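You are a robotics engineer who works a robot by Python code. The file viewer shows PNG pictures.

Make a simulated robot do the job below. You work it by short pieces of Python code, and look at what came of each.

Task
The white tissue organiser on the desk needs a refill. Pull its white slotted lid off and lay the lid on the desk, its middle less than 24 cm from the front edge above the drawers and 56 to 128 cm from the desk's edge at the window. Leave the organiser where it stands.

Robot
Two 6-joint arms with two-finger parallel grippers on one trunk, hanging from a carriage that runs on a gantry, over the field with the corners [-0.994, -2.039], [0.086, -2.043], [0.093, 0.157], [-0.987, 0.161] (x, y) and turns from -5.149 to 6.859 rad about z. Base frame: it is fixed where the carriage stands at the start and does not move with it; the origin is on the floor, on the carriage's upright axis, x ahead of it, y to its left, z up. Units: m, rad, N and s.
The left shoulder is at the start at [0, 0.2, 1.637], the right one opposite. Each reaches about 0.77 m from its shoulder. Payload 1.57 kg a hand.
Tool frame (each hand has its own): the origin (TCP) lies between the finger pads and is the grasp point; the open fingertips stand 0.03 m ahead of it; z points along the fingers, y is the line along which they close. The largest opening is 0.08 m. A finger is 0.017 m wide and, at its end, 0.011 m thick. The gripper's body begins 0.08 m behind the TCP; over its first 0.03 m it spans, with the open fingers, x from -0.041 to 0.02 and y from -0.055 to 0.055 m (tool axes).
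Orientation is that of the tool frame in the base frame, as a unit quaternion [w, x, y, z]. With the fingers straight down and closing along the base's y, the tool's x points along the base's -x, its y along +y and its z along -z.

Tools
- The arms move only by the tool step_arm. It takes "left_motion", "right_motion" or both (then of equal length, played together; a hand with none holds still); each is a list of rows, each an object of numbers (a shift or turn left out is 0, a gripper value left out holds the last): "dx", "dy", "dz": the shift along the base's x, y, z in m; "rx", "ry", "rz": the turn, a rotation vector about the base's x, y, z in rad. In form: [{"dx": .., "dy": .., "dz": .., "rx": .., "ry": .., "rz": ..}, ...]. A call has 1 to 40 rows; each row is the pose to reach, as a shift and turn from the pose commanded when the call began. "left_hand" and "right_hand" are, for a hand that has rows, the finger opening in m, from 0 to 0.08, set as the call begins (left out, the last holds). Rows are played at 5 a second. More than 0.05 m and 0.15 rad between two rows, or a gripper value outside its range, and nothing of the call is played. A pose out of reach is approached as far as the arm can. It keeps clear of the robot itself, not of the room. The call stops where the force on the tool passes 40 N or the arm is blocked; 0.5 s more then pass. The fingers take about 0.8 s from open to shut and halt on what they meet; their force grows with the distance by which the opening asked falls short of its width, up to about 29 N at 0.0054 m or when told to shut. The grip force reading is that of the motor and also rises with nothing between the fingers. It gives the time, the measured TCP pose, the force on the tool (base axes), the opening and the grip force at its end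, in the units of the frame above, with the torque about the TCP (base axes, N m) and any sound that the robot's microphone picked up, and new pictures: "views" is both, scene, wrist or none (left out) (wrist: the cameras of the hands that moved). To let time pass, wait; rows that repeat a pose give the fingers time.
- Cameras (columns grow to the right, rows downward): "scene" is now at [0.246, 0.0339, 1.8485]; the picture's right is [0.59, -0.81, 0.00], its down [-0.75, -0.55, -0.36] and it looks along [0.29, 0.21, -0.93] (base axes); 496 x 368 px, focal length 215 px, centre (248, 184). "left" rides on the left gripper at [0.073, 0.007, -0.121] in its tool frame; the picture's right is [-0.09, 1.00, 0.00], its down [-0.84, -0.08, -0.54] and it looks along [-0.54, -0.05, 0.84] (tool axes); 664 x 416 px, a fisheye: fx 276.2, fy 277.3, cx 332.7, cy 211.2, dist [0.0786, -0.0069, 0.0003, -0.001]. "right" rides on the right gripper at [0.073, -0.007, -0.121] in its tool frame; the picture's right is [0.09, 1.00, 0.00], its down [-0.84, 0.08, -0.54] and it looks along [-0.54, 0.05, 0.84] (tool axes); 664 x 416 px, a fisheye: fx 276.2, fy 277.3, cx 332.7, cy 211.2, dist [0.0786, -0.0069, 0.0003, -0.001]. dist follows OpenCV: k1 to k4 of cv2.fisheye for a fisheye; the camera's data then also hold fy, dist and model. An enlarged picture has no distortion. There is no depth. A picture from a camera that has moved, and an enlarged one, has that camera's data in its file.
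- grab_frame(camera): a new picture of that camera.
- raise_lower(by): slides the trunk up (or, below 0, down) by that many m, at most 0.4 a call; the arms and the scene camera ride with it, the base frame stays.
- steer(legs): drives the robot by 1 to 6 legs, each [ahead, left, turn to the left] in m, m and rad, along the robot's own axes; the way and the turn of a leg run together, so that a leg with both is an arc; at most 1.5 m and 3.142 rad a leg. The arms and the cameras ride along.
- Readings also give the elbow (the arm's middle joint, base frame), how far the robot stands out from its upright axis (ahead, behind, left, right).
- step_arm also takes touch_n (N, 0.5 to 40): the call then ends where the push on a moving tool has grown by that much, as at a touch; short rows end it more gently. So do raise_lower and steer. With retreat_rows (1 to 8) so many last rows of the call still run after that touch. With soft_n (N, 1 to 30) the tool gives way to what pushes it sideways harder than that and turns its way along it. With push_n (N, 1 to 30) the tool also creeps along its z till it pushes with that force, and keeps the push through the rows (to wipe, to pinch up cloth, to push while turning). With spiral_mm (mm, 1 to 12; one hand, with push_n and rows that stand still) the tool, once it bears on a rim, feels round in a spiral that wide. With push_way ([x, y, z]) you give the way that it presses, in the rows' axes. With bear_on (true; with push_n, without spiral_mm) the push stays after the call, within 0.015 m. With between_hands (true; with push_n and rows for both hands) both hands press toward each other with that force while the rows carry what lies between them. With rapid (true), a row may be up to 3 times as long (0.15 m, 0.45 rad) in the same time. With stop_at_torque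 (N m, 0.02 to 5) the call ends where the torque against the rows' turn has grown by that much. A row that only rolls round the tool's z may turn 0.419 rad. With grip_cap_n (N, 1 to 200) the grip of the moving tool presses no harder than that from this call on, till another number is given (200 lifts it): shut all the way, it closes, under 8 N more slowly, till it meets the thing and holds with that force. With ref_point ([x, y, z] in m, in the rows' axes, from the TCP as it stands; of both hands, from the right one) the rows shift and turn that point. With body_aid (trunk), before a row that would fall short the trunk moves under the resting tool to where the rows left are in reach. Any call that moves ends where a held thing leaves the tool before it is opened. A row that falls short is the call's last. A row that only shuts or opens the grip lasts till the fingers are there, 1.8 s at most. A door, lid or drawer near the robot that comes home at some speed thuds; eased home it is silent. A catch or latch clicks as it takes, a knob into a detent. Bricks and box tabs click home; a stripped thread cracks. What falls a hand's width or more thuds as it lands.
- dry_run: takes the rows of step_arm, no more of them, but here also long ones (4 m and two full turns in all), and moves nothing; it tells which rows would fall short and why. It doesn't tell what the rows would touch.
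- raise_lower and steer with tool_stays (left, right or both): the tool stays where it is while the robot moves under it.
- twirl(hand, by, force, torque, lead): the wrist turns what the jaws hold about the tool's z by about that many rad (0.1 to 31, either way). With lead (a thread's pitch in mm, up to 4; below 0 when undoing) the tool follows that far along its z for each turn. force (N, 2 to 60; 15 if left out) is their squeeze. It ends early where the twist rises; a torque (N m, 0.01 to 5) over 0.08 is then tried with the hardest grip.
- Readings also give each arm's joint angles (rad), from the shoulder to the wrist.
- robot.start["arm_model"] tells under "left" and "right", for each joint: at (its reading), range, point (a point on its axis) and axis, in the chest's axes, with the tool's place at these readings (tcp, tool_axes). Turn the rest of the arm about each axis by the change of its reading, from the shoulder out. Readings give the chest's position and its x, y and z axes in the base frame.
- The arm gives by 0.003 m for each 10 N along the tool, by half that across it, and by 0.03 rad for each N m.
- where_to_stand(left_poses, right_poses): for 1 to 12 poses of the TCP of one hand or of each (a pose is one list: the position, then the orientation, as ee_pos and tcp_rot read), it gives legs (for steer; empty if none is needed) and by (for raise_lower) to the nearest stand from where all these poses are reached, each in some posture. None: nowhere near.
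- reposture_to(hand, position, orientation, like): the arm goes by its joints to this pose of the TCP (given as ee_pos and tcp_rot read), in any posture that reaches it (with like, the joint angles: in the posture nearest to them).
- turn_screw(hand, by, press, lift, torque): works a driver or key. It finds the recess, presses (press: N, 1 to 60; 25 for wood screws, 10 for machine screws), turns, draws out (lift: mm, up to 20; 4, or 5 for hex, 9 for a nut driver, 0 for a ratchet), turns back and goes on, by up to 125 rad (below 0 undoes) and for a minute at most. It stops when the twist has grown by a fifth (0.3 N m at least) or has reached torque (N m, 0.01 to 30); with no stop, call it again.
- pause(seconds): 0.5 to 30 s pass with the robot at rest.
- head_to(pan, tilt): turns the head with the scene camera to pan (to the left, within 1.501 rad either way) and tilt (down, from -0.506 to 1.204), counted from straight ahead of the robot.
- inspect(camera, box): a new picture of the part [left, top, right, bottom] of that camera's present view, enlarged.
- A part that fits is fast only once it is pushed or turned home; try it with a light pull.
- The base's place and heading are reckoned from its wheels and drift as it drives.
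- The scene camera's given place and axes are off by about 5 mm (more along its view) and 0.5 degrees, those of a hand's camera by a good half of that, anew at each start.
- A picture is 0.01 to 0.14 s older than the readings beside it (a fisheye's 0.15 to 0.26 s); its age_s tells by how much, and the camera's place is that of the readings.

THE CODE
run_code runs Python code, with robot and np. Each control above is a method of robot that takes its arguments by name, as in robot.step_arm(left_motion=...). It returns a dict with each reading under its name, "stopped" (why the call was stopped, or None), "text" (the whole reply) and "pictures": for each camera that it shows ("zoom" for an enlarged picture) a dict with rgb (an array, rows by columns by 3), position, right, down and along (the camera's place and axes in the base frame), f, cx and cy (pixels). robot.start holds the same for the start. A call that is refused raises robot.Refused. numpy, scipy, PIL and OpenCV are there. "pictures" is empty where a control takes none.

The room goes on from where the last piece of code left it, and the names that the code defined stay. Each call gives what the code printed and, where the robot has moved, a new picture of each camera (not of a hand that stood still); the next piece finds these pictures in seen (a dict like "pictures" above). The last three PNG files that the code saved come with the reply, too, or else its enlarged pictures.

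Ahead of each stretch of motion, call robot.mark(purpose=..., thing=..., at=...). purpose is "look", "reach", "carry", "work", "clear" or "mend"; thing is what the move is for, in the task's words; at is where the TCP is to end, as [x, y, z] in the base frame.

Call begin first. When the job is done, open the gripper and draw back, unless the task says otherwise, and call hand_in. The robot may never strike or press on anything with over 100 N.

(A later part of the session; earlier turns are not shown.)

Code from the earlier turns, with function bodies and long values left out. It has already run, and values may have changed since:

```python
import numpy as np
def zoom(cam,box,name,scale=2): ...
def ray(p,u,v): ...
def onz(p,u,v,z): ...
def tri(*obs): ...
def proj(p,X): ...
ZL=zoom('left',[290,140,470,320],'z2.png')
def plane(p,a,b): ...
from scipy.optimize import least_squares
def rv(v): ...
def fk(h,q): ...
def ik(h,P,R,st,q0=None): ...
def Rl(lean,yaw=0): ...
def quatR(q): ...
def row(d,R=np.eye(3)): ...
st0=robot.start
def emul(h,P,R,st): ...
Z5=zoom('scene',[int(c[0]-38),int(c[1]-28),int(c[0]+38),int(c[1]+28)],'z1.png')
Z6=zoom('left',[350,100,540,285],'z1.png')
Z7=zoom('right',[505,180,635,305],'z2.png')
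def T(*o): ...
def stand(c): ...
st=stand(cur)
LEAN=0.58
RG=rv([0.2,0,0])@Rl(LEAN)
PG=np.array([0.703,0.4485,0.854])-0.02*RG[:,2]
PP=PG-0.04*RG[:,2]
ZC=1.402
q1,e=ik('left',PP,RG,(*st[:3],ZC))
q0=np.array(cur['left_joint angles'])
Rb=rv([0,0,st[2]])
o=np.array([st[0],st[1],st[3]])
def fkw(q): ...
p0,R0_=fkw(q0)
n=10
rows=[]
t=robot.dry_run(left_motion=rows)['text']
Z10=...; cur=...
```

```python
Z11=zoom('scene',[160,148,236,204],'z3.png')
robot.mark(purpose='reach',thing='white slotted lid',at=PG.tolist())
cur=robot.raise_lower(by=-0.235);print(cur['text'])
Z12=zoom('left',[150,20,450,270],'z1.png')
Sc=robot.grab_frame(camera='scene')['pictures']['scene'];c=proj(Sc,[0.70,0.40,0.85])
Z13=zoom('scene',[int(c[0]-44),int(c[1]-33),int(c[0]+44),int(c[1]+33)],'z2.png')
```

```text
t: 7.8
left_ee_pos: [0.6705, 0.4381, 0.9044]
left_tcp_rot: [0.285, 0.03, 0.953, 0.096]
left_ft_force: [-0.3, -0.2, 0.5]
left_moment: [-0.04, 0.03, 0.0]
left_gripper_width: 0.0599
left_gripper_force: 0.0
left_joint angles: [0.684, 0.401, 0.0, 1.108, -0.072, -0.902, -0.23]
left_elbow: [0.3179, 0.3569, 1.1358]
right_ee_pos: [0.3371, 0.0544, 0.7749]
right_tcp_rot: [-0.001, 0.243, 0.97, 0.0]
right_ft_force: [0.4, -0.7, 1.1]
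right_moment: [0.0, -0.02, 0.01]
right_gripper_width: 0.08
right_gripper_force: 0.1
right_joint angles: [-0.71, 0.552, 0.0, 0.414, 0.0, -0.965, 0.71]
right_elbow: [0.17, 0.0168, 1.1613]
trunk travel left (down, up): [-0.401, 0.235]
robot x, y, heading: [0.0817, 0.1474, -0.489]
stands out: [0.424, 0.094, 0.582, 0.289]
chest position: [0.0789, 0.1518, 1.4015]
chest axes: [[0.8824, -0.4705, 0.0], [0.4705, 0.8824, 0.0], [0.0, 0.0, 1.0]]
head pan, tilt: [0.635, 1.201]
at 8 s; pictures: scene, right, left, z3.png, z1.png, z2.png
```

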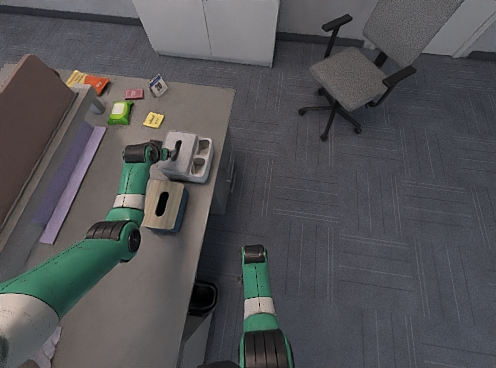

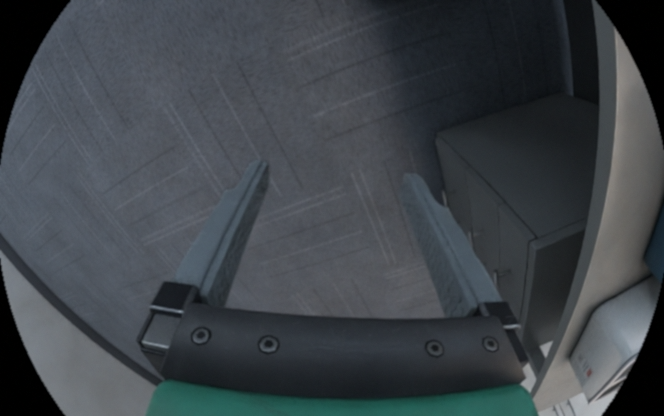

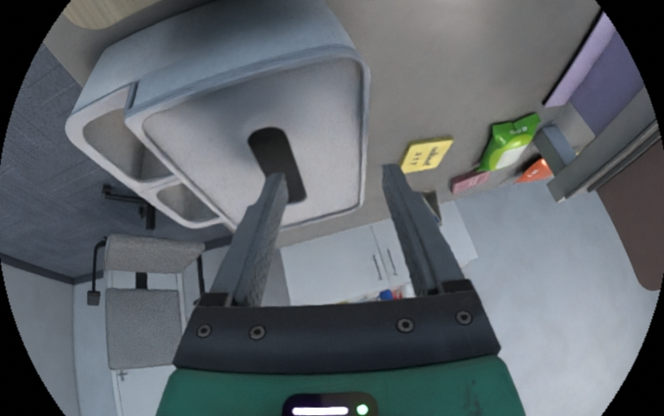

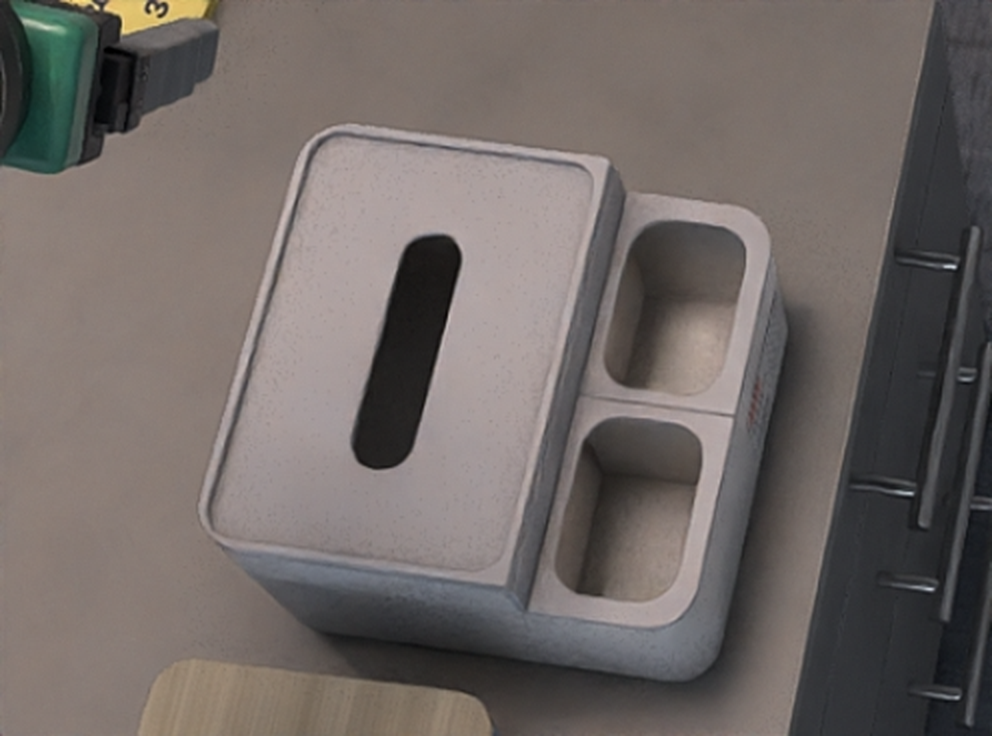

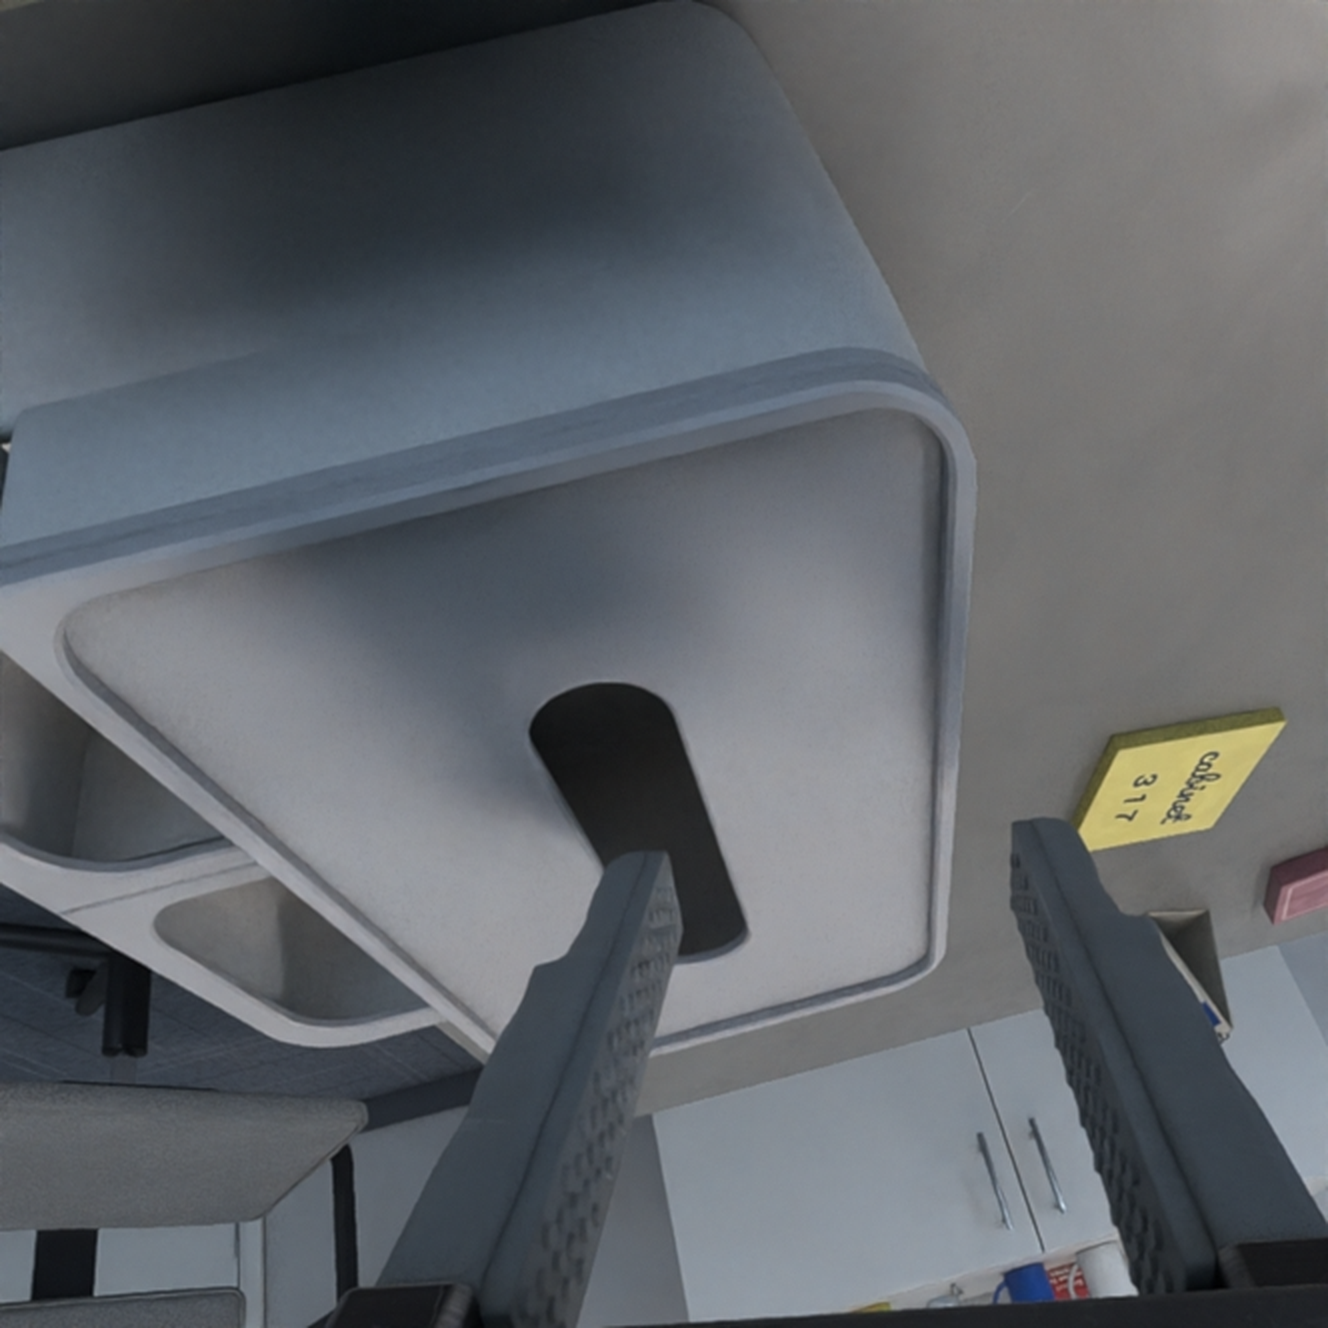

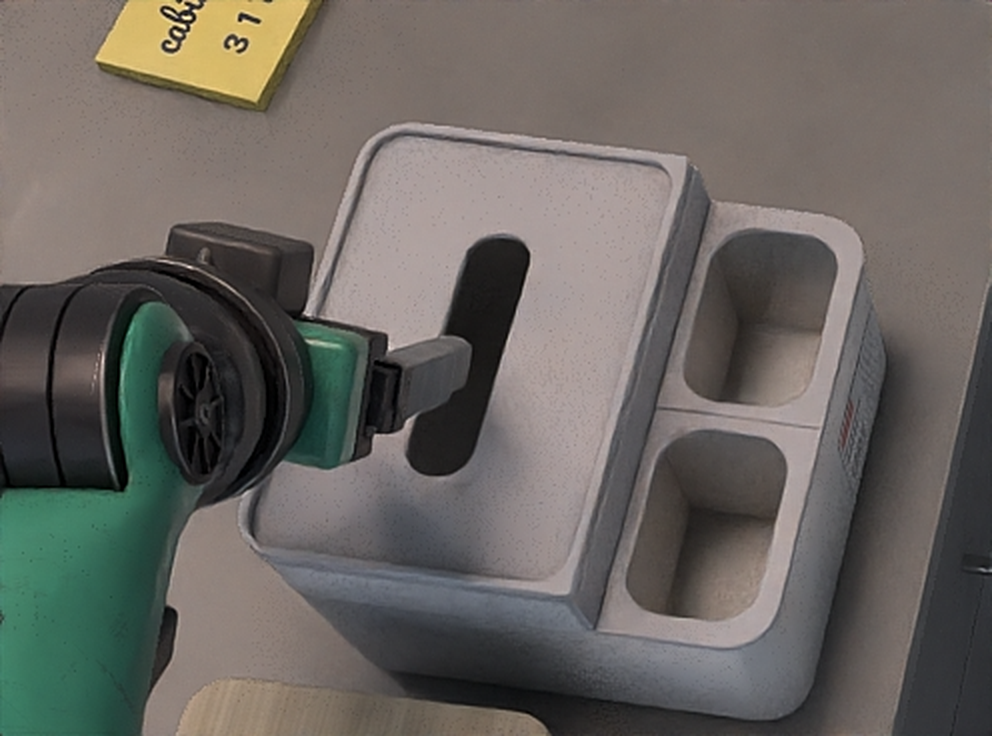

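```python
obs=[(Z12,'ysf',[(535,757),(602,866)]),(Z12,'ysb',[(680,722),(748,922)]),(Z12,'yb',[(976,480),(946,940)]),(Z12,'xf',[(660,1054),(900,990)]),(Z12,'xsn',[(597,683)]),(Z12,'xsf',[(712,960)]),
(Z10,'ysf',[(742,320),(893,738)]),(Z10,'ysb',[(876,290),(996,715)]),(Z10,'yb',[(1098,10),(1217,800)]),(Z10,'xf',[(800,981),(1170,888)]),(Z10,'xsn',[(785,217)]),(Z10,'xsf',[(960,777)]),
(Z6,'ysf',[(665,675),(770,915)]),(Z6,'ysb',[(795,615),(887,865)]),(Z6,'yb',[(1025,330),(1165,875)]),(Z6,'xf',[(815,1087),(1110,966)]),(Z6,'xsn',[(700,583)]),(Z6,'xsf',[(843,930)])]
names=['ysf','ysb','yb','xf','xsn','xsf']
Pt=np.array(cur['left_ee_pos']);Rt=quatR(cur['left_tcp_rot'])
def adj(p,e):
    C=np.array([p['right'],p['down'],p['along']]).T;C2=C@rv(e[:3]);q=dict(p)
    q['right'],q['down'],q['along']=C2.T;q['position']=p['position']+C@e[3:6];return q
def res(x):
    e=x[:6];zp,yaw,hw=x[6:9];v=dict(zip(names,x[9:]));out=list(e[:3]/0.005)+list(e[3:]/0.003)
    for p,n,pts in obs:
        q=adj(p,e)
        for u,w in pts:
            X=onz(q,u/2,w/2,zp+(0.0025 if n in('yb','xf') else 0))
            X=rv([0,0,-yaw])@(X-[0.7,0.43,0])+[0.7,0.43,0]
            out.append((X[0 if n[0]=='x' else 1]-v[n])/0.0008)
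    q=adj(Z12,e)
    for (a,b),uv in (((1,-1),(666,851)),((-1,-1),(682,930)),((1,1),(1012,822)),((-1,1),(1011,900))):
        out+=list((proj(q,Pt+Rt@[a*hw,b*0.03,0.03])-np.array(uv)/2)/3)
    return np.array(out)
s=least_squares(res,np.r_[np.zeros(6),0.853,0,0.007,0.4,0.425,0.47,0.795,0.65,0.755],x_scale=0.001)
print(s.x[:6],s.x[6:9],dict(zip(names,s.x[9:].round(4))));print(s.fun.round(1))
q=adj(Z12,s.x[:6])
print('desk z check', onz(q,200,32,0.749), 'rim near', onz(q,250,238,s.x[6]+0.003))
Z14=zoom('left',[105,70,185,140],'z1.png')
```

```text
[ 0.0026 -0.0057  0.0063 -0.0014  0.0004 -0.0147] [ 0.8598 -0.0122  0.0082] {'ysf': np.float64(0.3982), 'ysb': np.float64(0.4232), 'yb': np.float64(0.4721), 'xf': np.float64(0.7866), 'xsn': np.float64(0.6444), 'xsf': np.float64(0.745)}
[ 0.5 -1.1  1.3 -0.5  0.1 -4.9 -0.7  0.  -0.9 -1.1 -0.5 -0.9  0.3  1.4
  0.4 -1.5  0.4  0.5  0.9  0.3  0.8  0.3  0.5 -0.   0.   1.6 -0.3  0.
  0.5  0.3  0.1  0.3 -0.4 -1.7 -0.5 -0.1  1.4  0.1  1.4 -0.2 -2.1 -0.2
 -1.8  0.2]
desk z check [0.6091 0.4068 0.749 ] rim near [0.6061 0.4132 0.8628]
at 8 s; pictures: z1.png
```

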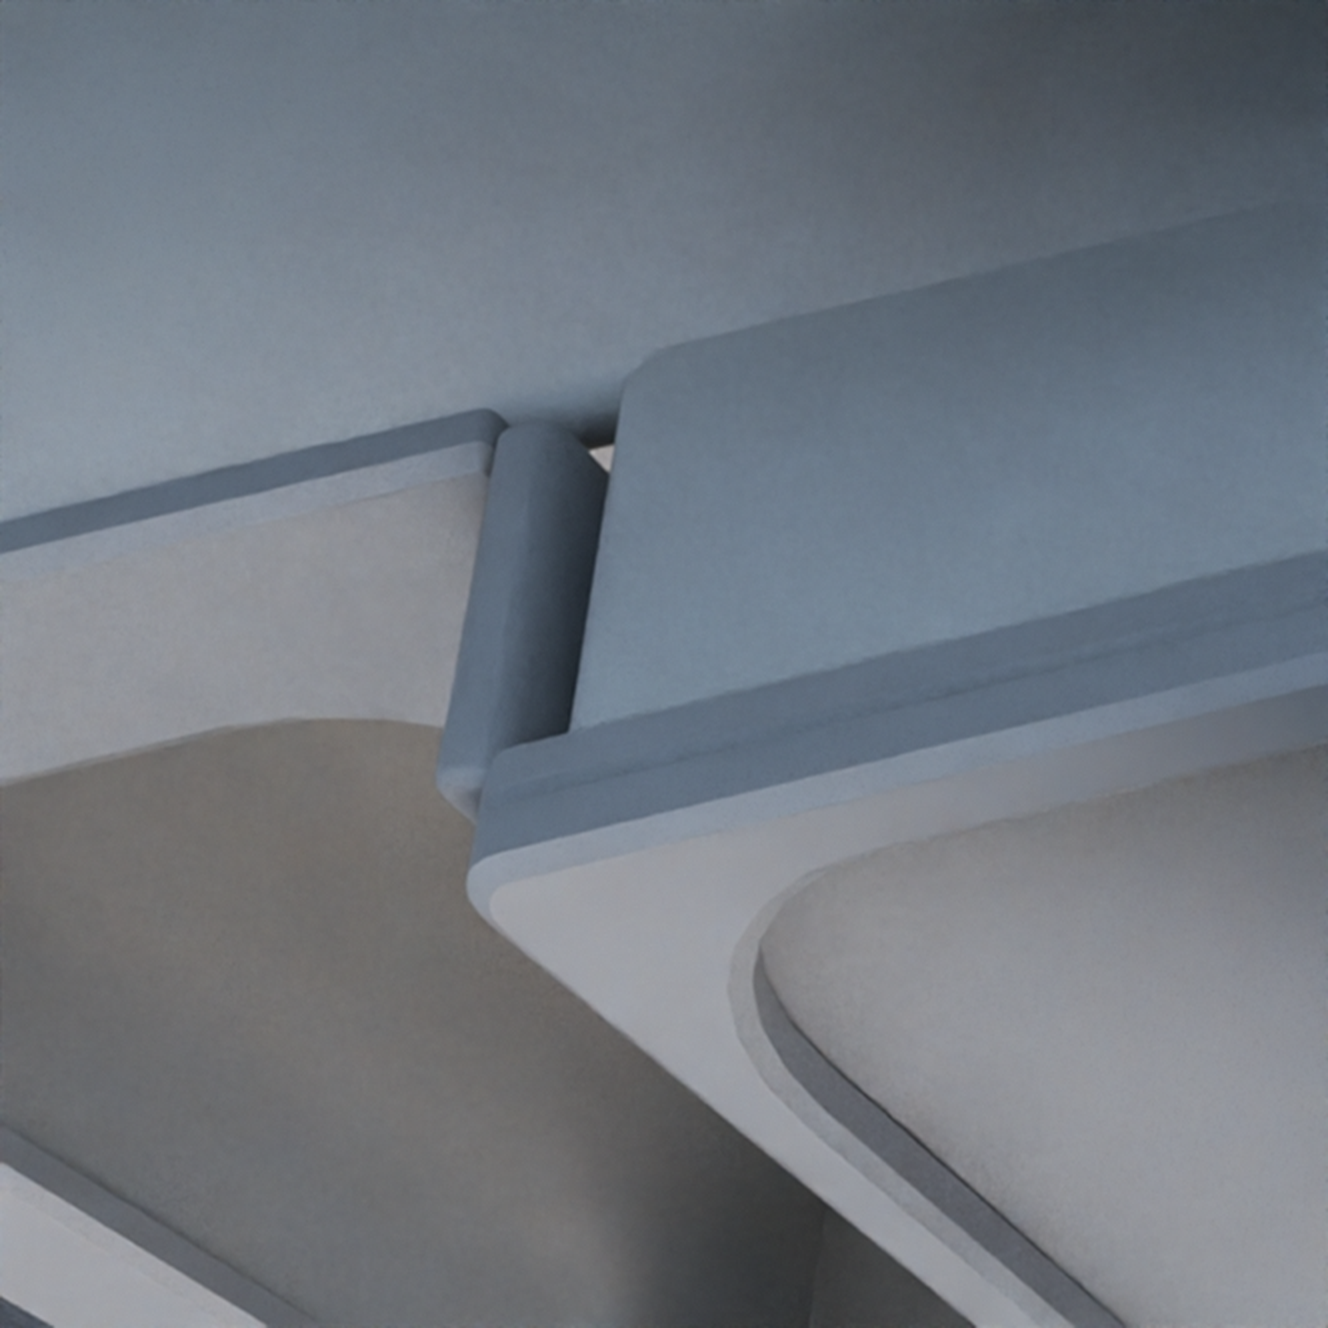

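```python
s2=least_squares(lambda x:res(x)[:-8],np.r_[np.zeros(6),0.853,0,0.007,0.4,0.425,0.47,0.795,0.65,0.755],x_scale=0.001)
print(s2.x[:6],s2.x[6:9],dict(zip(names,s2.x[9:].round(4))));print(s2.fun.round(1))
def toolray(p,u,v,c,y):
    o_,d_=ray(p,u/2,v/2);R_=quatR(c['left_tcp_rot']);o_=R_.T@(o_-c['left_ee_pos']);d_=R_.T@d_
    return o_,o_+d_*(0.03-o_[2])/d_[2]
for uv in ((666,851),(682,930),(1012,822),(1011,900)): print(toolray(Z12,*uv,cur,0))
print(toolray(ZL,752,193,st0,0),toolray(ZL,744,355,st0,0))
print('tip outer corners',T((Z12,610,862),(Z13,466,385)), Rt.T@(T((Z12,610,862),(Z13,466,385))[0]-Pt))
for a in (1,-1): print(2*proj(Z13,Pt+Rt@[a*0.0085,-0.041,0.03]))
print('slot near',T((Z12,597,683),(Z13,432,476),(Z10,785,217)))
print('slot far',T((Z12,712,960),(Z13,505,232),(Z10,960,777)))
print('corner',T((Z14,480,880),(Z13,572,594)))
print('divider',T((Z12,64,912),(Z10,300,612),(Z6,222,954),(Z13,822,427)))
```

```text
[ 0.0038 -0.0015  0.0031  0.0042 -0.     -0.0141] [ 0.8606 -0.007  25.6113] {'ysf': np.float64(0.4044), 'ysb': np.float64(0.4293), 'yb': np.float64(0.4782), 'xf': np.float64(0.7875), 'xsn': np.float64(0.6455), 'xsf': np.float64(0.746)}
[ 0.8 -0.3  0.6  1.4 -0.  -4.7 -0.6  0.2 -0.8 -1.  -0.2 -0.7  0.4  1.2
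  0.1 -1.6  0.2  0.3  0.8  0.2  0.7  0.2  0.5 -0.2 -0.3  1.4 -0.1  0.1
  0.5  0.3 -0.1  0.1 -0.4 -1.5  0.2  0.1]
(array([ 0.0715,  0.0086, -0.1201]), array([ 0.0055, -0.0271,  0.03  ]))
(array([ 0.0715,  0.0086, -0.1201]), array([-0.0101, -0.0272,  0.03  ]))
(array([ 0.0715,  0.0086, -0.1201]), array([0.0053, 0.0319, 0.03  ]))
(array([ 0.0715,  0.0086, -0.1201]), array([-0.0095,  0.0318,  0.03  ]))
(array([ 0.0728,  0.0076, -0.1198]), array([0.0061, 0.0405, 0.03  ])) (array([ 0.0728,  0.0076, -0.1198]), array([-0.0098,  0.0404,  0.03  ]))
tip outer corners (array([0.6862, 0.4062, 0.8675]), [0.0006, 0.0006]) [ 0.0031 -0.0386  0.0336]
[466.9762 401.1892]
[474.8252 353.863 ]
slot near (array([0.6576, 0.4146, 0.8542]), [0.001, 0.0023, 0.0016])
slot far (array([0.758 , 0.4132, 0.8555]), [0.0009, 0.0018, 0.0023])
corner (array([0.6173, 0.3525, 0.8579]), [0.0012, 0.0012])
divider (array([0.7068, 0.287 , 0.8279]), [0.0026, 0.0033, 0.0066, 0.0018])
at 8 s; pictures: none, as the robot has not moved
```

```python
obsL=obs[:12]
obsS=[(Z13,'ysf',[(531,262),(473,452)]),(Z13,'ysb',[(467,256),(408,445)]),(Z13,'yb',[(356,160),(312,285)]),(Z13,'xf',[(420,123),(680,155)]),(Z13,'xsn',[(434,476)]),(Z13,'xsf',[(505,232)]),
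(Z11,'ysf',[(462,258),(413,448)]),(Z11,'ysb',[(402,255),(351,440)]),(Z11,'yb',[(298,160),(199,500)]),(Z11,'xf',[(360,124),(604,157)]),(Z11,'xsn',[(377,470)]),(Z11,'xsf',[(437,232)])]
def res2(x,useS=True):
    e=x[:6];es=x[6:12];zp,yaw=x[12:14];v=dict(zip(names,x[14:]));out=list(e[:3]/0.005)+list(e[3:]/0.003)+list(es[:3]/0.009)+list(es[3:]/0.006)
    for ob,ee in ((obsL,e),(obsS if useS else [],es)):
      for p,n,pts in ob:
        q=adj(p,ee)
        for u,w in pts:
            X=onz(q,u/2,w/2,zp+(0.0025 if n in('yb','xf') else 0))
            X=rv([0,0,-yaw])@(X-[0.7,0.43,0])+[0.7,0.43,0]
            out.append((X[0 if n[0]=='x' else 1]-v[n])/0.0012)
    q=adj(Z12,e)
    for (a,b),uv in (((1,-1),(666,851)),((-1,-1),(682,930)),((1,1),(1012,822)),((-1,1),(1011,900))):
        out+=list((proj(q,Pt+Rt@[a*0.008,b*0.03,0.03])-np.array(uv)/2)/3)
    return np.array(out)
for useS in (False,True):
    s=least_squares(lambda x:res2(x,useS),np.r_[np.zeros(12),0.853,0,0.4,0.425,0.47,0.795,0.65,0.755],x_scale=0.001)
    print(s.x[:12],s.x[12:14],dict(zip(names,s.x[14:].round(4).tolist())));print(s.fun.round(1))
    q=adj(Z12,s.x[:6]);print('foot', onz(q,200,32,0.749), 'rim near', onz(q,250,238,s.x[12]+0.003))
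```

```text
[ 0.0021 -0.0016 -0.0001 -0.0022 -0.0012 -0.0023  0.     -0.      0.
  0.      0.      0.    ] [ 0.853  -0.0074] {'ysf': 0.3982, 'ysb': 0.4231, 'yb': 0.4722, 'xf': 0.799, 'xsn': 0.6559, 'xsf': 0.7568}
[ 0.4 -0.3 -0.  -0.7 -0.4 -0.8  0.  -0.   0.   0.   0.   0.  -0.2  0.4
 -0.1 -0.2  0.1 -0.   0.3  0.4  0.1 -0.9 -0.2 -0.   0.3 -0.   0.1 -0.1
  0.  -0.7 -0.1  0.9 -0.4 -0.2 -0.3  0.1  0.2 -0.5  0.3  0.5]
foot [0.6181 0.4071 0.749 ] rim near [0.6173 0.4131 0.856 ]
[ 0.0037 -0.0013 -0.0003 -0.0022 -0.0008 -0.0026  0.0038 -0.0009  0.0041
  0.0019  0.0041  0.0066] [ 0.8535 -0.0053] {'ysf': 0.3984, 'ysb': 0.4228, 'yb': 0.4725, 'xf': 0.7976, 'xsn': 0.6554, 'xsf': 0.7563}
[ 0.7 -0.3 -0.1 -0.7 -0.3 -0.9  0.4 -0.1  0.5  0.3  0.7  1.1 -0.2  0.3
  0.3  0.1 -0.1 -0.4  0.4  0.6  0.  -1.3 -0.3 -0.2  0.7  0.3 -0.1 -0.4
  0.3 -0.3 -0.3  0.6  0.1  0.2 -0.3 -0.4  0.5  1.  -0.2 -0.   0.3  0.7
  0.2 -0.1 -0.4 -0.2 -0.3 -0.2 -0.2 -0.5 -0.1  0.1 -0.4 -0.3 -0.3  0.
  0.1 -0.5  0.2  0.5]
foot [0.6177 0.407  0.749 ] rim near [0.6169 0.4131 0.8565]
at 8 s; pictures: none, as the robot has not moved
```

```python
PG=np.array([0.706,0.4477,0.8535])-0.02*RG[:,2]
d=PG-np.array([0.6708,0.4387,0.904]);print(PG,d)
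rows=[row(d*i/5) for i in range(1,6)]
t=robot.dry_run(left_motion=rows)['text'];print(t)
if 'short' not in t:
    robot.mark(purpose='reach',thing='white slotted lid',at=PG.tolist())
    cur=robot.step_arm(left_motion=rows,touch_n=5);print(cur['stopped'],cur['left_ee_pos'],cur['left_ft_force'])
    if not cur['stopped']:
        cur=robot.step_arm(left_motion=[row([0,0,0])],left_hand=0.0,grip_cap_n=18);print(cur['text'])
    Z15=zoom('left',[220,90,440,280],'z1.png')
    Z16=zoom('scene',[int(c[0]-44),int(c[1]-33),int(c[0]+44),int(c[1]+33)],'z2.png')
    Z17=zoom('right',[550,280,664,416],'z3.png',1)
```

```text
[0.695  0.4444 0.8699] [ 0.0242  0.0057 -0.0341]
every row is in reach
None [0.6947, 0.4429, 0.8681] [-1.2, 0.7, 0.8]
t: 11.0
left_ee_pos: [0.6949, 0.4431, 0.8683]
left_tcp_rot: [0.285, 0.03, 0.953, 0.096]
left_ft_force: [0.9, -0.1, 0.7]
left_mean force: [0.16, -0.04, 0.03]
left_moment: [0.0, 0.0, -0.02]
left_gripper_width: 0.0486
left_gripper_force: 16.7
left_joint angles: [0.684, 0.609, 0.0, 0.578, -0.103, -0.581, -0.188]
left_elbow: [0.3722, 0.3674, 1.1728]
right_ee_pos: [0.3371, 0.0544, 0.7747]
right_tcp_rot: [0.0, 0.243, 0.97, 0.0]
right_ft_force: [0.1, 0.5, 0.5]
right_mean force: [-0.04, 0.19, -0.11]
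right_moment: [0.01, 0.03, -0.02]
right_gripper_width: 0.08
right_gripper_force: 0.1
right_joint angles: [-0.71, 0.552, 0.0, 0.412, 0.0, -0.963, 0.71]
right_elbow: [0.17, 0.0168, 1.1613]
left joints allow a turn about the tool's z of: [2.793, -3.142]
trunk travel left (down, up): [-0.401, 0.235]
robot x, y, heading: [0.0817, 0.1474, -0.489]
stands out: [0.44, 0.094, 0.593, 0.289]
chest position: [0.0789, 0.1518, 1.4014]
chest axes: [[0.8824, -0.4706, 0.0], [0.4706, 0.8824, 0.0], [0.0, 0.0, 1.0]]
head pan, tilt: [0.635, 1.201]
at 11 s; pictures: scene, left, z1.png, z2.png, z3.png
```

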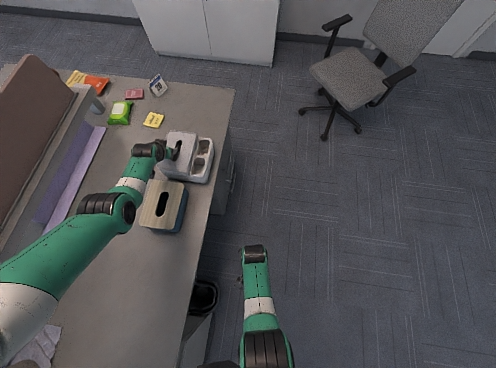

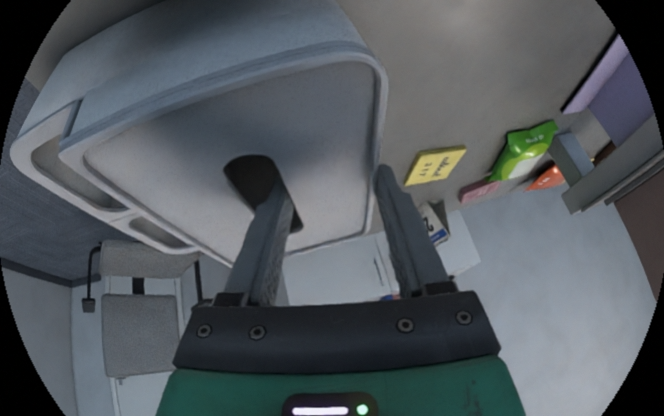

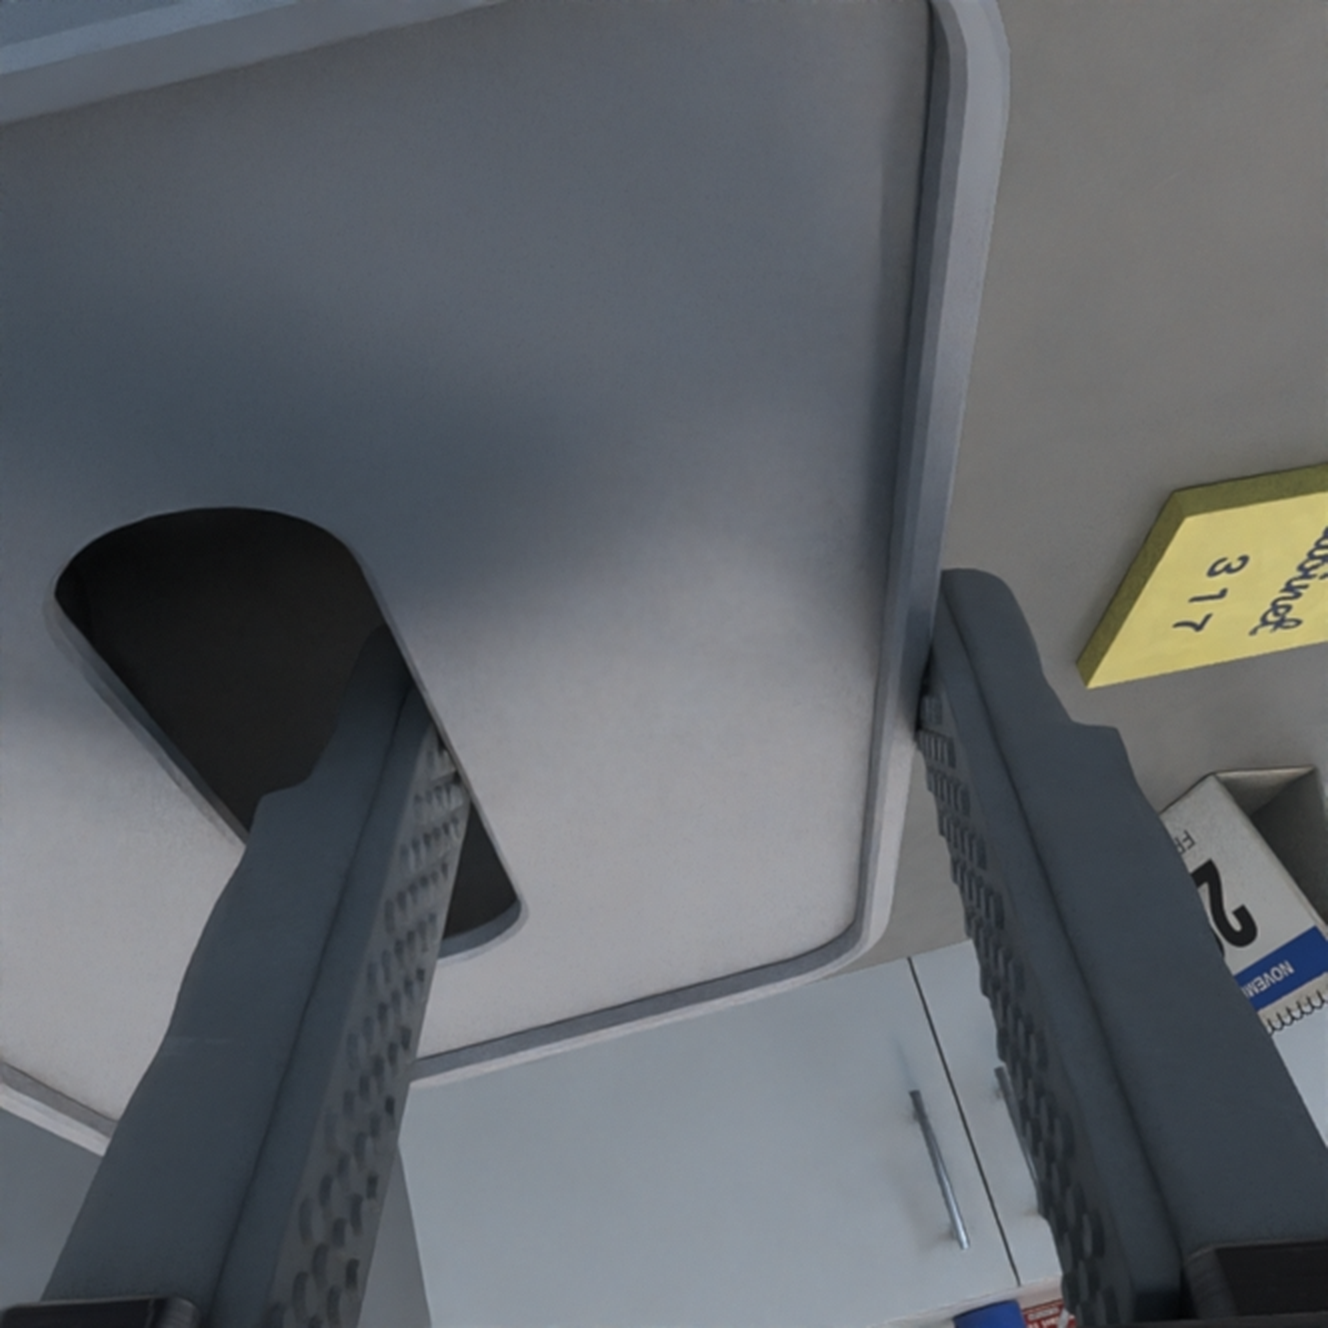

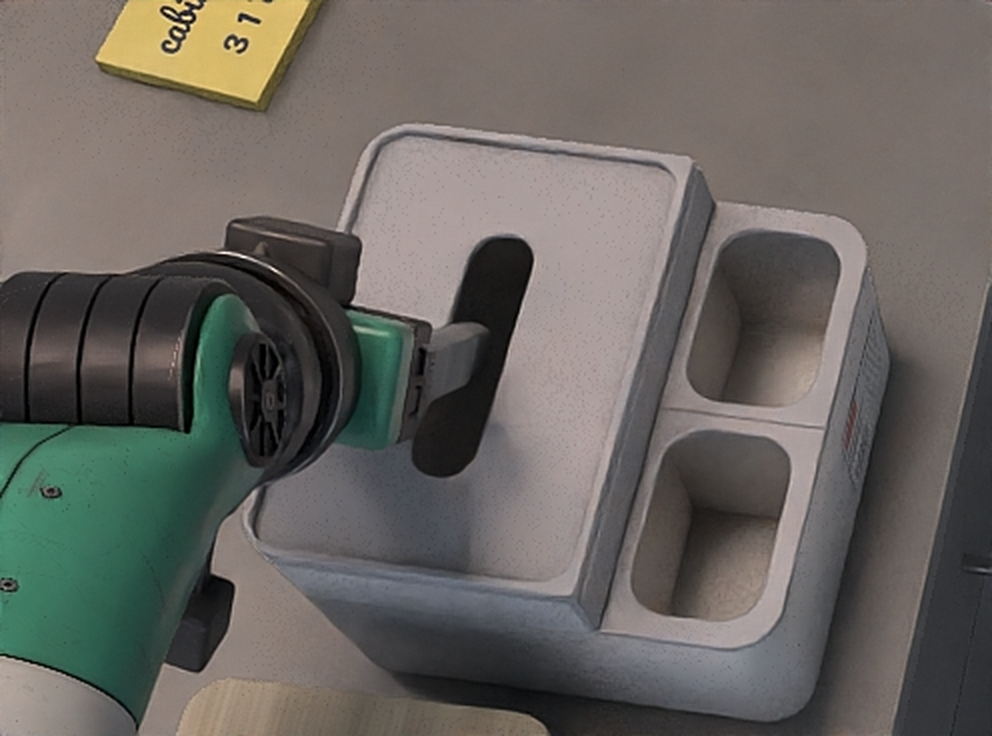

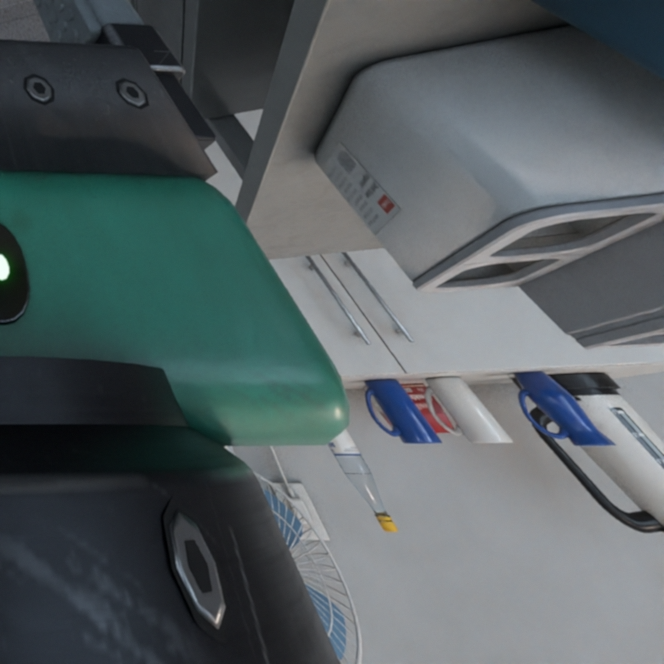

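```python
G0=cur
robot.mark(purpose='work',thing='white slotted lid',at=[0.695,0.443,0.880])
cur=robot.step_arm(left_motion=[row([0,0,z]) for z in (0.002,0.004,0.0065,0.009,0.012)])
def brief(c): print({k:c.get(k) for k in ('stopped','t','left_ee_pos','left_tcp_rot','left_ft_force','left_mean force','left_moment','left_gripper_width','left_gripper_force','robot x, y, heading','chest position')},[l for l in c['text'].split('\n') if 'sound' in l or 'heard' in l])
brief(cur)
Z18=zoom('left',[0,0,400,250],'z1.png')
Z19=zoom('scene',[int(c[0]-44),int(c[1]-33),int(c[0]+44),int(c[1]+33)],'z2.png')
Z20=zoom('right',[550,280,664,416],'z3.png',1)
```

```text
{'stopped': None, 't': 12.5, 'left_ee_pos': [0.6943, 0.4442, 0.8818], 'left_tcp_rot': [0.285, 0.03, 0.953, 0.097], 'left_ft_force': [0.1, -0.1, -2.4], 'left_mean force': None, 'left_moment': [0.16, 0.05, -0.01], 'left_gripper_width': 0.0486, 'left_gripper_force': 16.6, 'robot x, y, heading': [0.0817, 0.1474, -0.489], 'chest position': [0.0787, 0.1517, 1.4014]} []
at 13 s; pictures: scene, left, z1.png, z2.png, z3.png
```

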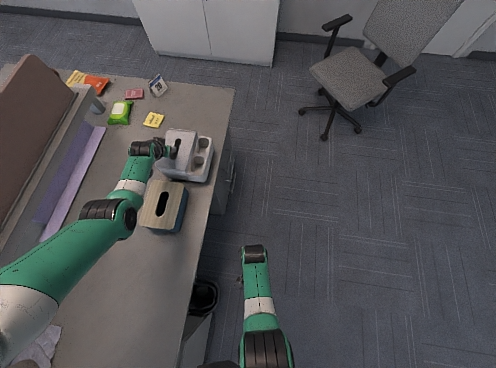

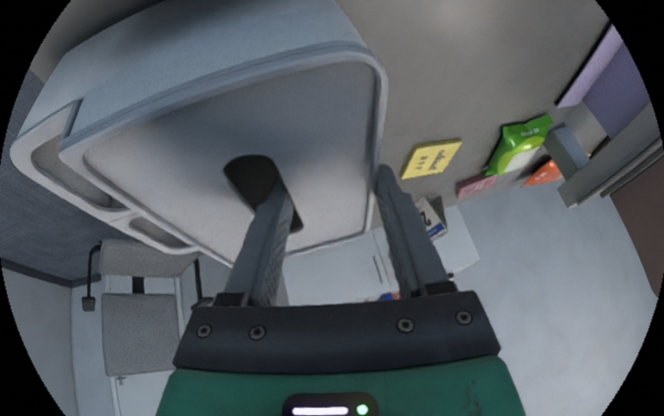

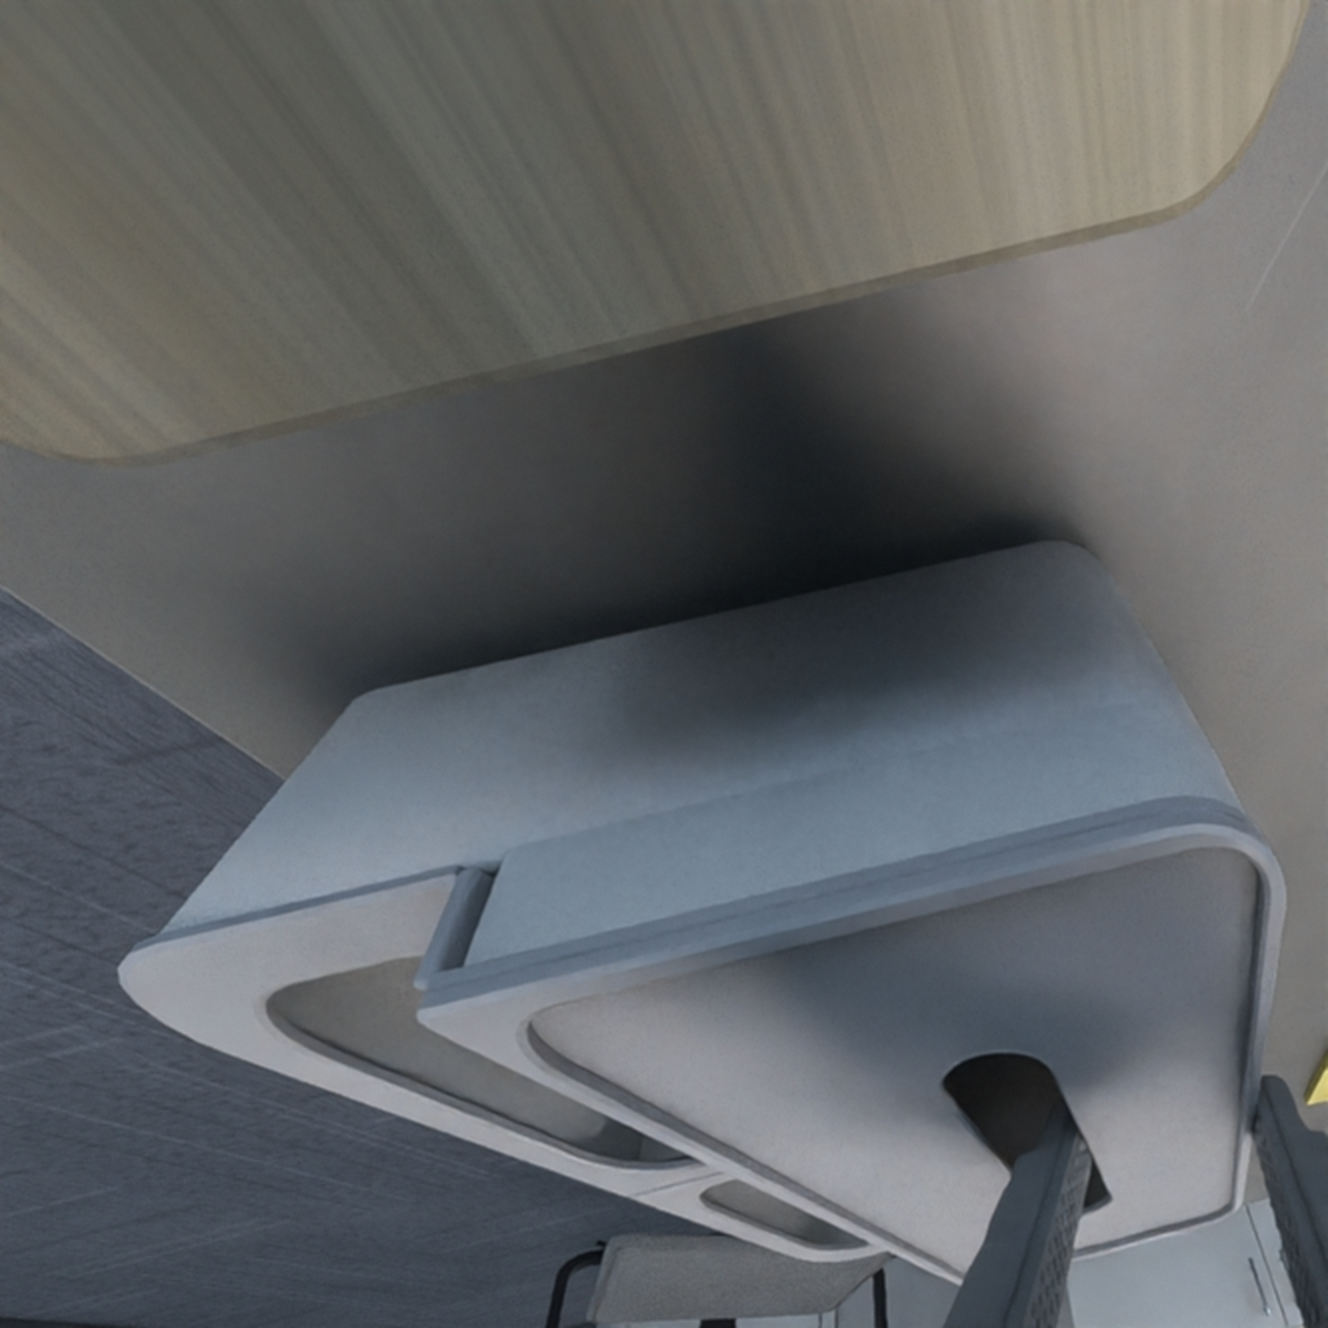

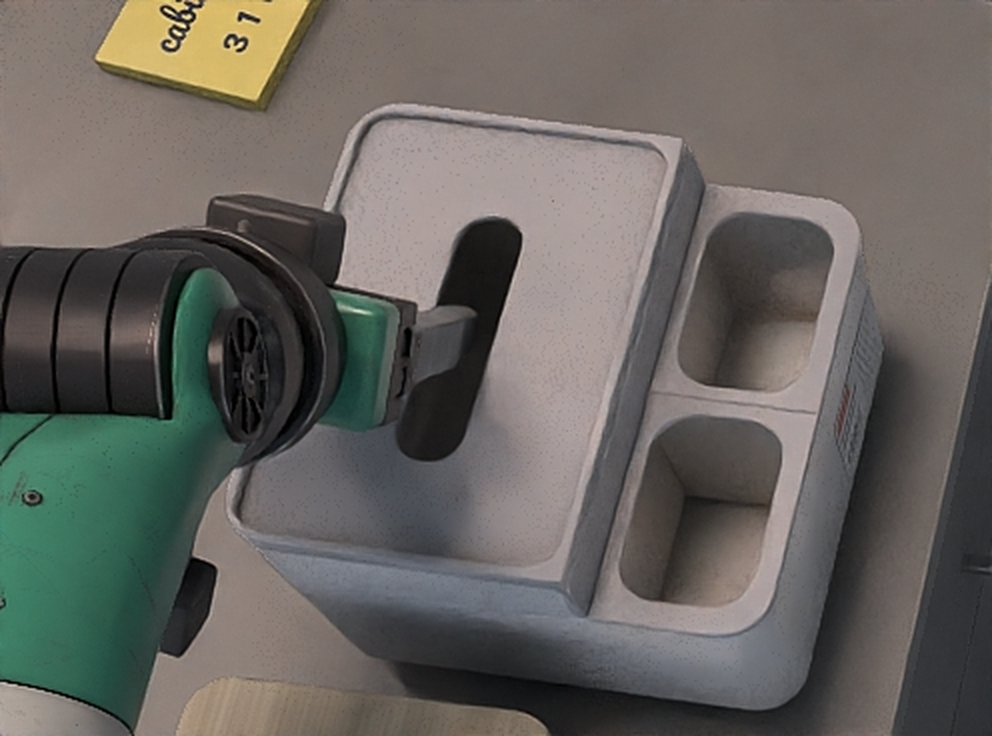

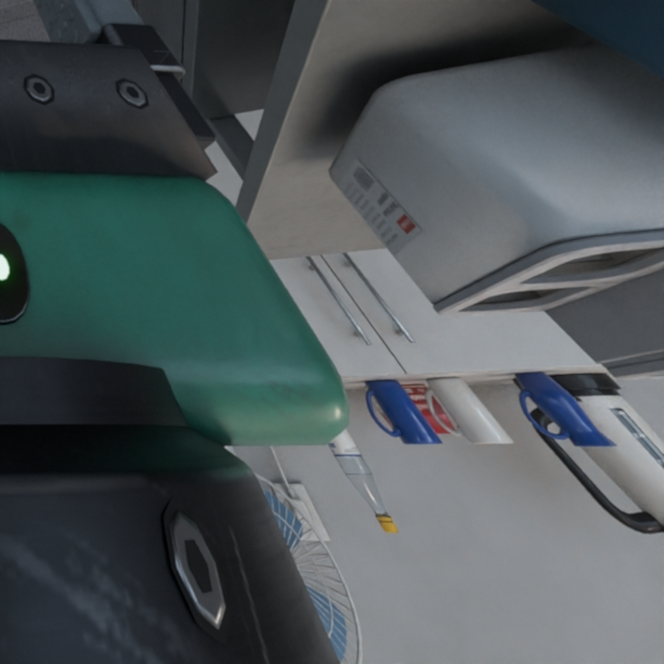

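```python
robot.mark(purpose='mend',thing='white tissue organiser',at=[0.695,0.443,0.869])
cur=robot.step_arm(left_motion=[row([0,0,-z]) for z in (0.004,0.008,0.0105,0.012)]);brief(cur)
def RL(lean): return rv([0.2,0,0])@Rl(lean)
def RR(el,az): return Rl(np.pi/2-el,az)
for lean in (0.8,0.85,0.9):
  R_=RL(lean);P_=np.array([0.700,0.4467,0.8535])-0.02*R_[:,2]
  for th,zc in ((0.2,1.2),(0.25,1.21),(0.3,1.22),(0.3,1.20),(0.35,1.19)):
    s_=(0.085,0.153,th,zc)
    a=ik('left',P_,R_,s_);b=ik('left',P_+[0,0,0.025],R_,s_)
    Rr=RR(0.55,0.58);Pr=np.array([0.707,0.33,0.828])-0.03*Rr[:,2]-0.008*Rr[:,0]
    r_=ik('right',Pr,Rr,s_,[-0.3,0.8,0,0.7,0,-0.4,0])
    print(lean,th,zc,'L',a[0][[3,5]].round(2),round(a[1],4),b[0][[3,5]].round(2),round(b[1],4),'R',r_[0].round(2),round(r_[1],4))
```

```text
{'stopped': None, 't': 13.6, 'left_ee_pos': [0.6933, 0.4436, 0.869], 'left_tcp_rot': [0.285, 0.03, 0.953, 0.096], 'left_ft_force': [-0.2, -0.1, -1.8], 'left_mean force': None, 'left_moment': [0.2, 0.0, -0.04], 'left_gripper_width': 0.0486, 'left_gripper_force': 16.8, 'robot x, y, heading': [0.0817, 0.1474, -0.489], 'chest position': [0.0788, 0.1518, 1.4014]} []
0.8 0.2 1.2 L [ 0.89 -0.9 ] 0.0 [ 0.94 -0.96] 0.0052 R [-0.36  0.83  0.    0.65  0.03 -0.47 -0.03] 0.0
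0.8 0.25 1.21 L [ 0.71 -0.79] 0.0 [ 0.83 -0.9 ] 0.0 R [-0.32  0.78  0.    0.72  0.02 -0.48 -0.02] 0.0
0.8 0.3 1.22 L [ 0.38 -0.59] 0.0 [ 0.64 -0.78] 0.0 R [-0.28  0.73  0.    0.78  0.   -0.49 -0.  ] 0.0
0.8 0.3 1.2 L [ 0.6  -0.75] 0.0 [ 0.74 -0.87] 0.0 R [-0.28  0.71  0.    0.9   0.   -0.59 -0.  ] 0.0
0.8 0.35 1.19 L [ 0.43 -0.68] 0.0 [ 0.63 -0.83] 0.0 R [-0.23  0.66  0.    1.04 -0.   -0.68  0.01] 0.0
0.85 0.2 1.2 L [ 0.94 -0.86] 0.0 [ 1.03 -0.95] 0.0 R [-0.36  0.83  0.    0.65  0.03 -0.47 -0.03] 0.0
0.85 0.25 1.21 L [ 0.77 -0.75] 0.0 [ 0.89 -0.86] 0.0 R [-0.32  0.78  0.    0.72  0.02 -0.48 -0.02] 0.0
0.85 0.3 1.22 L [ 0.53 -0.6 ] 0.0 [ 0.72 -0.75] 0.0 R [-0.28  0.73  0.    0.78  0.   -0.49 -0.  ] 0.0
0.85 0.3 1.2 L [ 0.69 -0.73] 0.0 [ 0.81 -0.84] 0.0 R [-0.28  0.71  0.    0.9   0.   -0.59 -0.  ] 0.0
0.85 0.35 1.19 L [ 0.57 -0.69] 0.0 [ 0.72 -0.81] 0.0 R [-0.23  0.66  0.    1.04 -0.   -0.68  0.01] 0.0
0.9 0.2 1.2 L [ 0.97 -0.81] 0.0 [ 1.07 -0.9 ] 0.0 R [-0.36  0.83  0.    0.65  0.03 -0.47 -0.03] 0.0
0.9 0.25 1.21 L [ 0.82 -0.71] 0.0 [ 0.94 -0.82] 0.0 R [-0.32  0.78  0.    0.72  0.02 -0.48 -0.02] 0.0
0.9 0.3 1.22 L [ 0.61 -0.58] 0.0 [ 0.77 -0.71] 0.0 R [-0.28  0.73  0.    0.78  0.   -0.49 -0.  ] 0.0
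0.9 0.3 1.2 L [ 0.75 -0.69] 0.0 [ 0.87 -0.8 ] 0.0 R [-0.28  0.71  0.    0.9   0.   -0.59 -0.  ] 0.0
0.9 0.35 1.19 L [ 0.65 -0.66] 0.0 [ 0.79 -0.78] 0.0 R [-0.23  0.66  0.    1.04 -0.   -0.68  0.01] 0.0
at 14 s; pictures: scene, left
```

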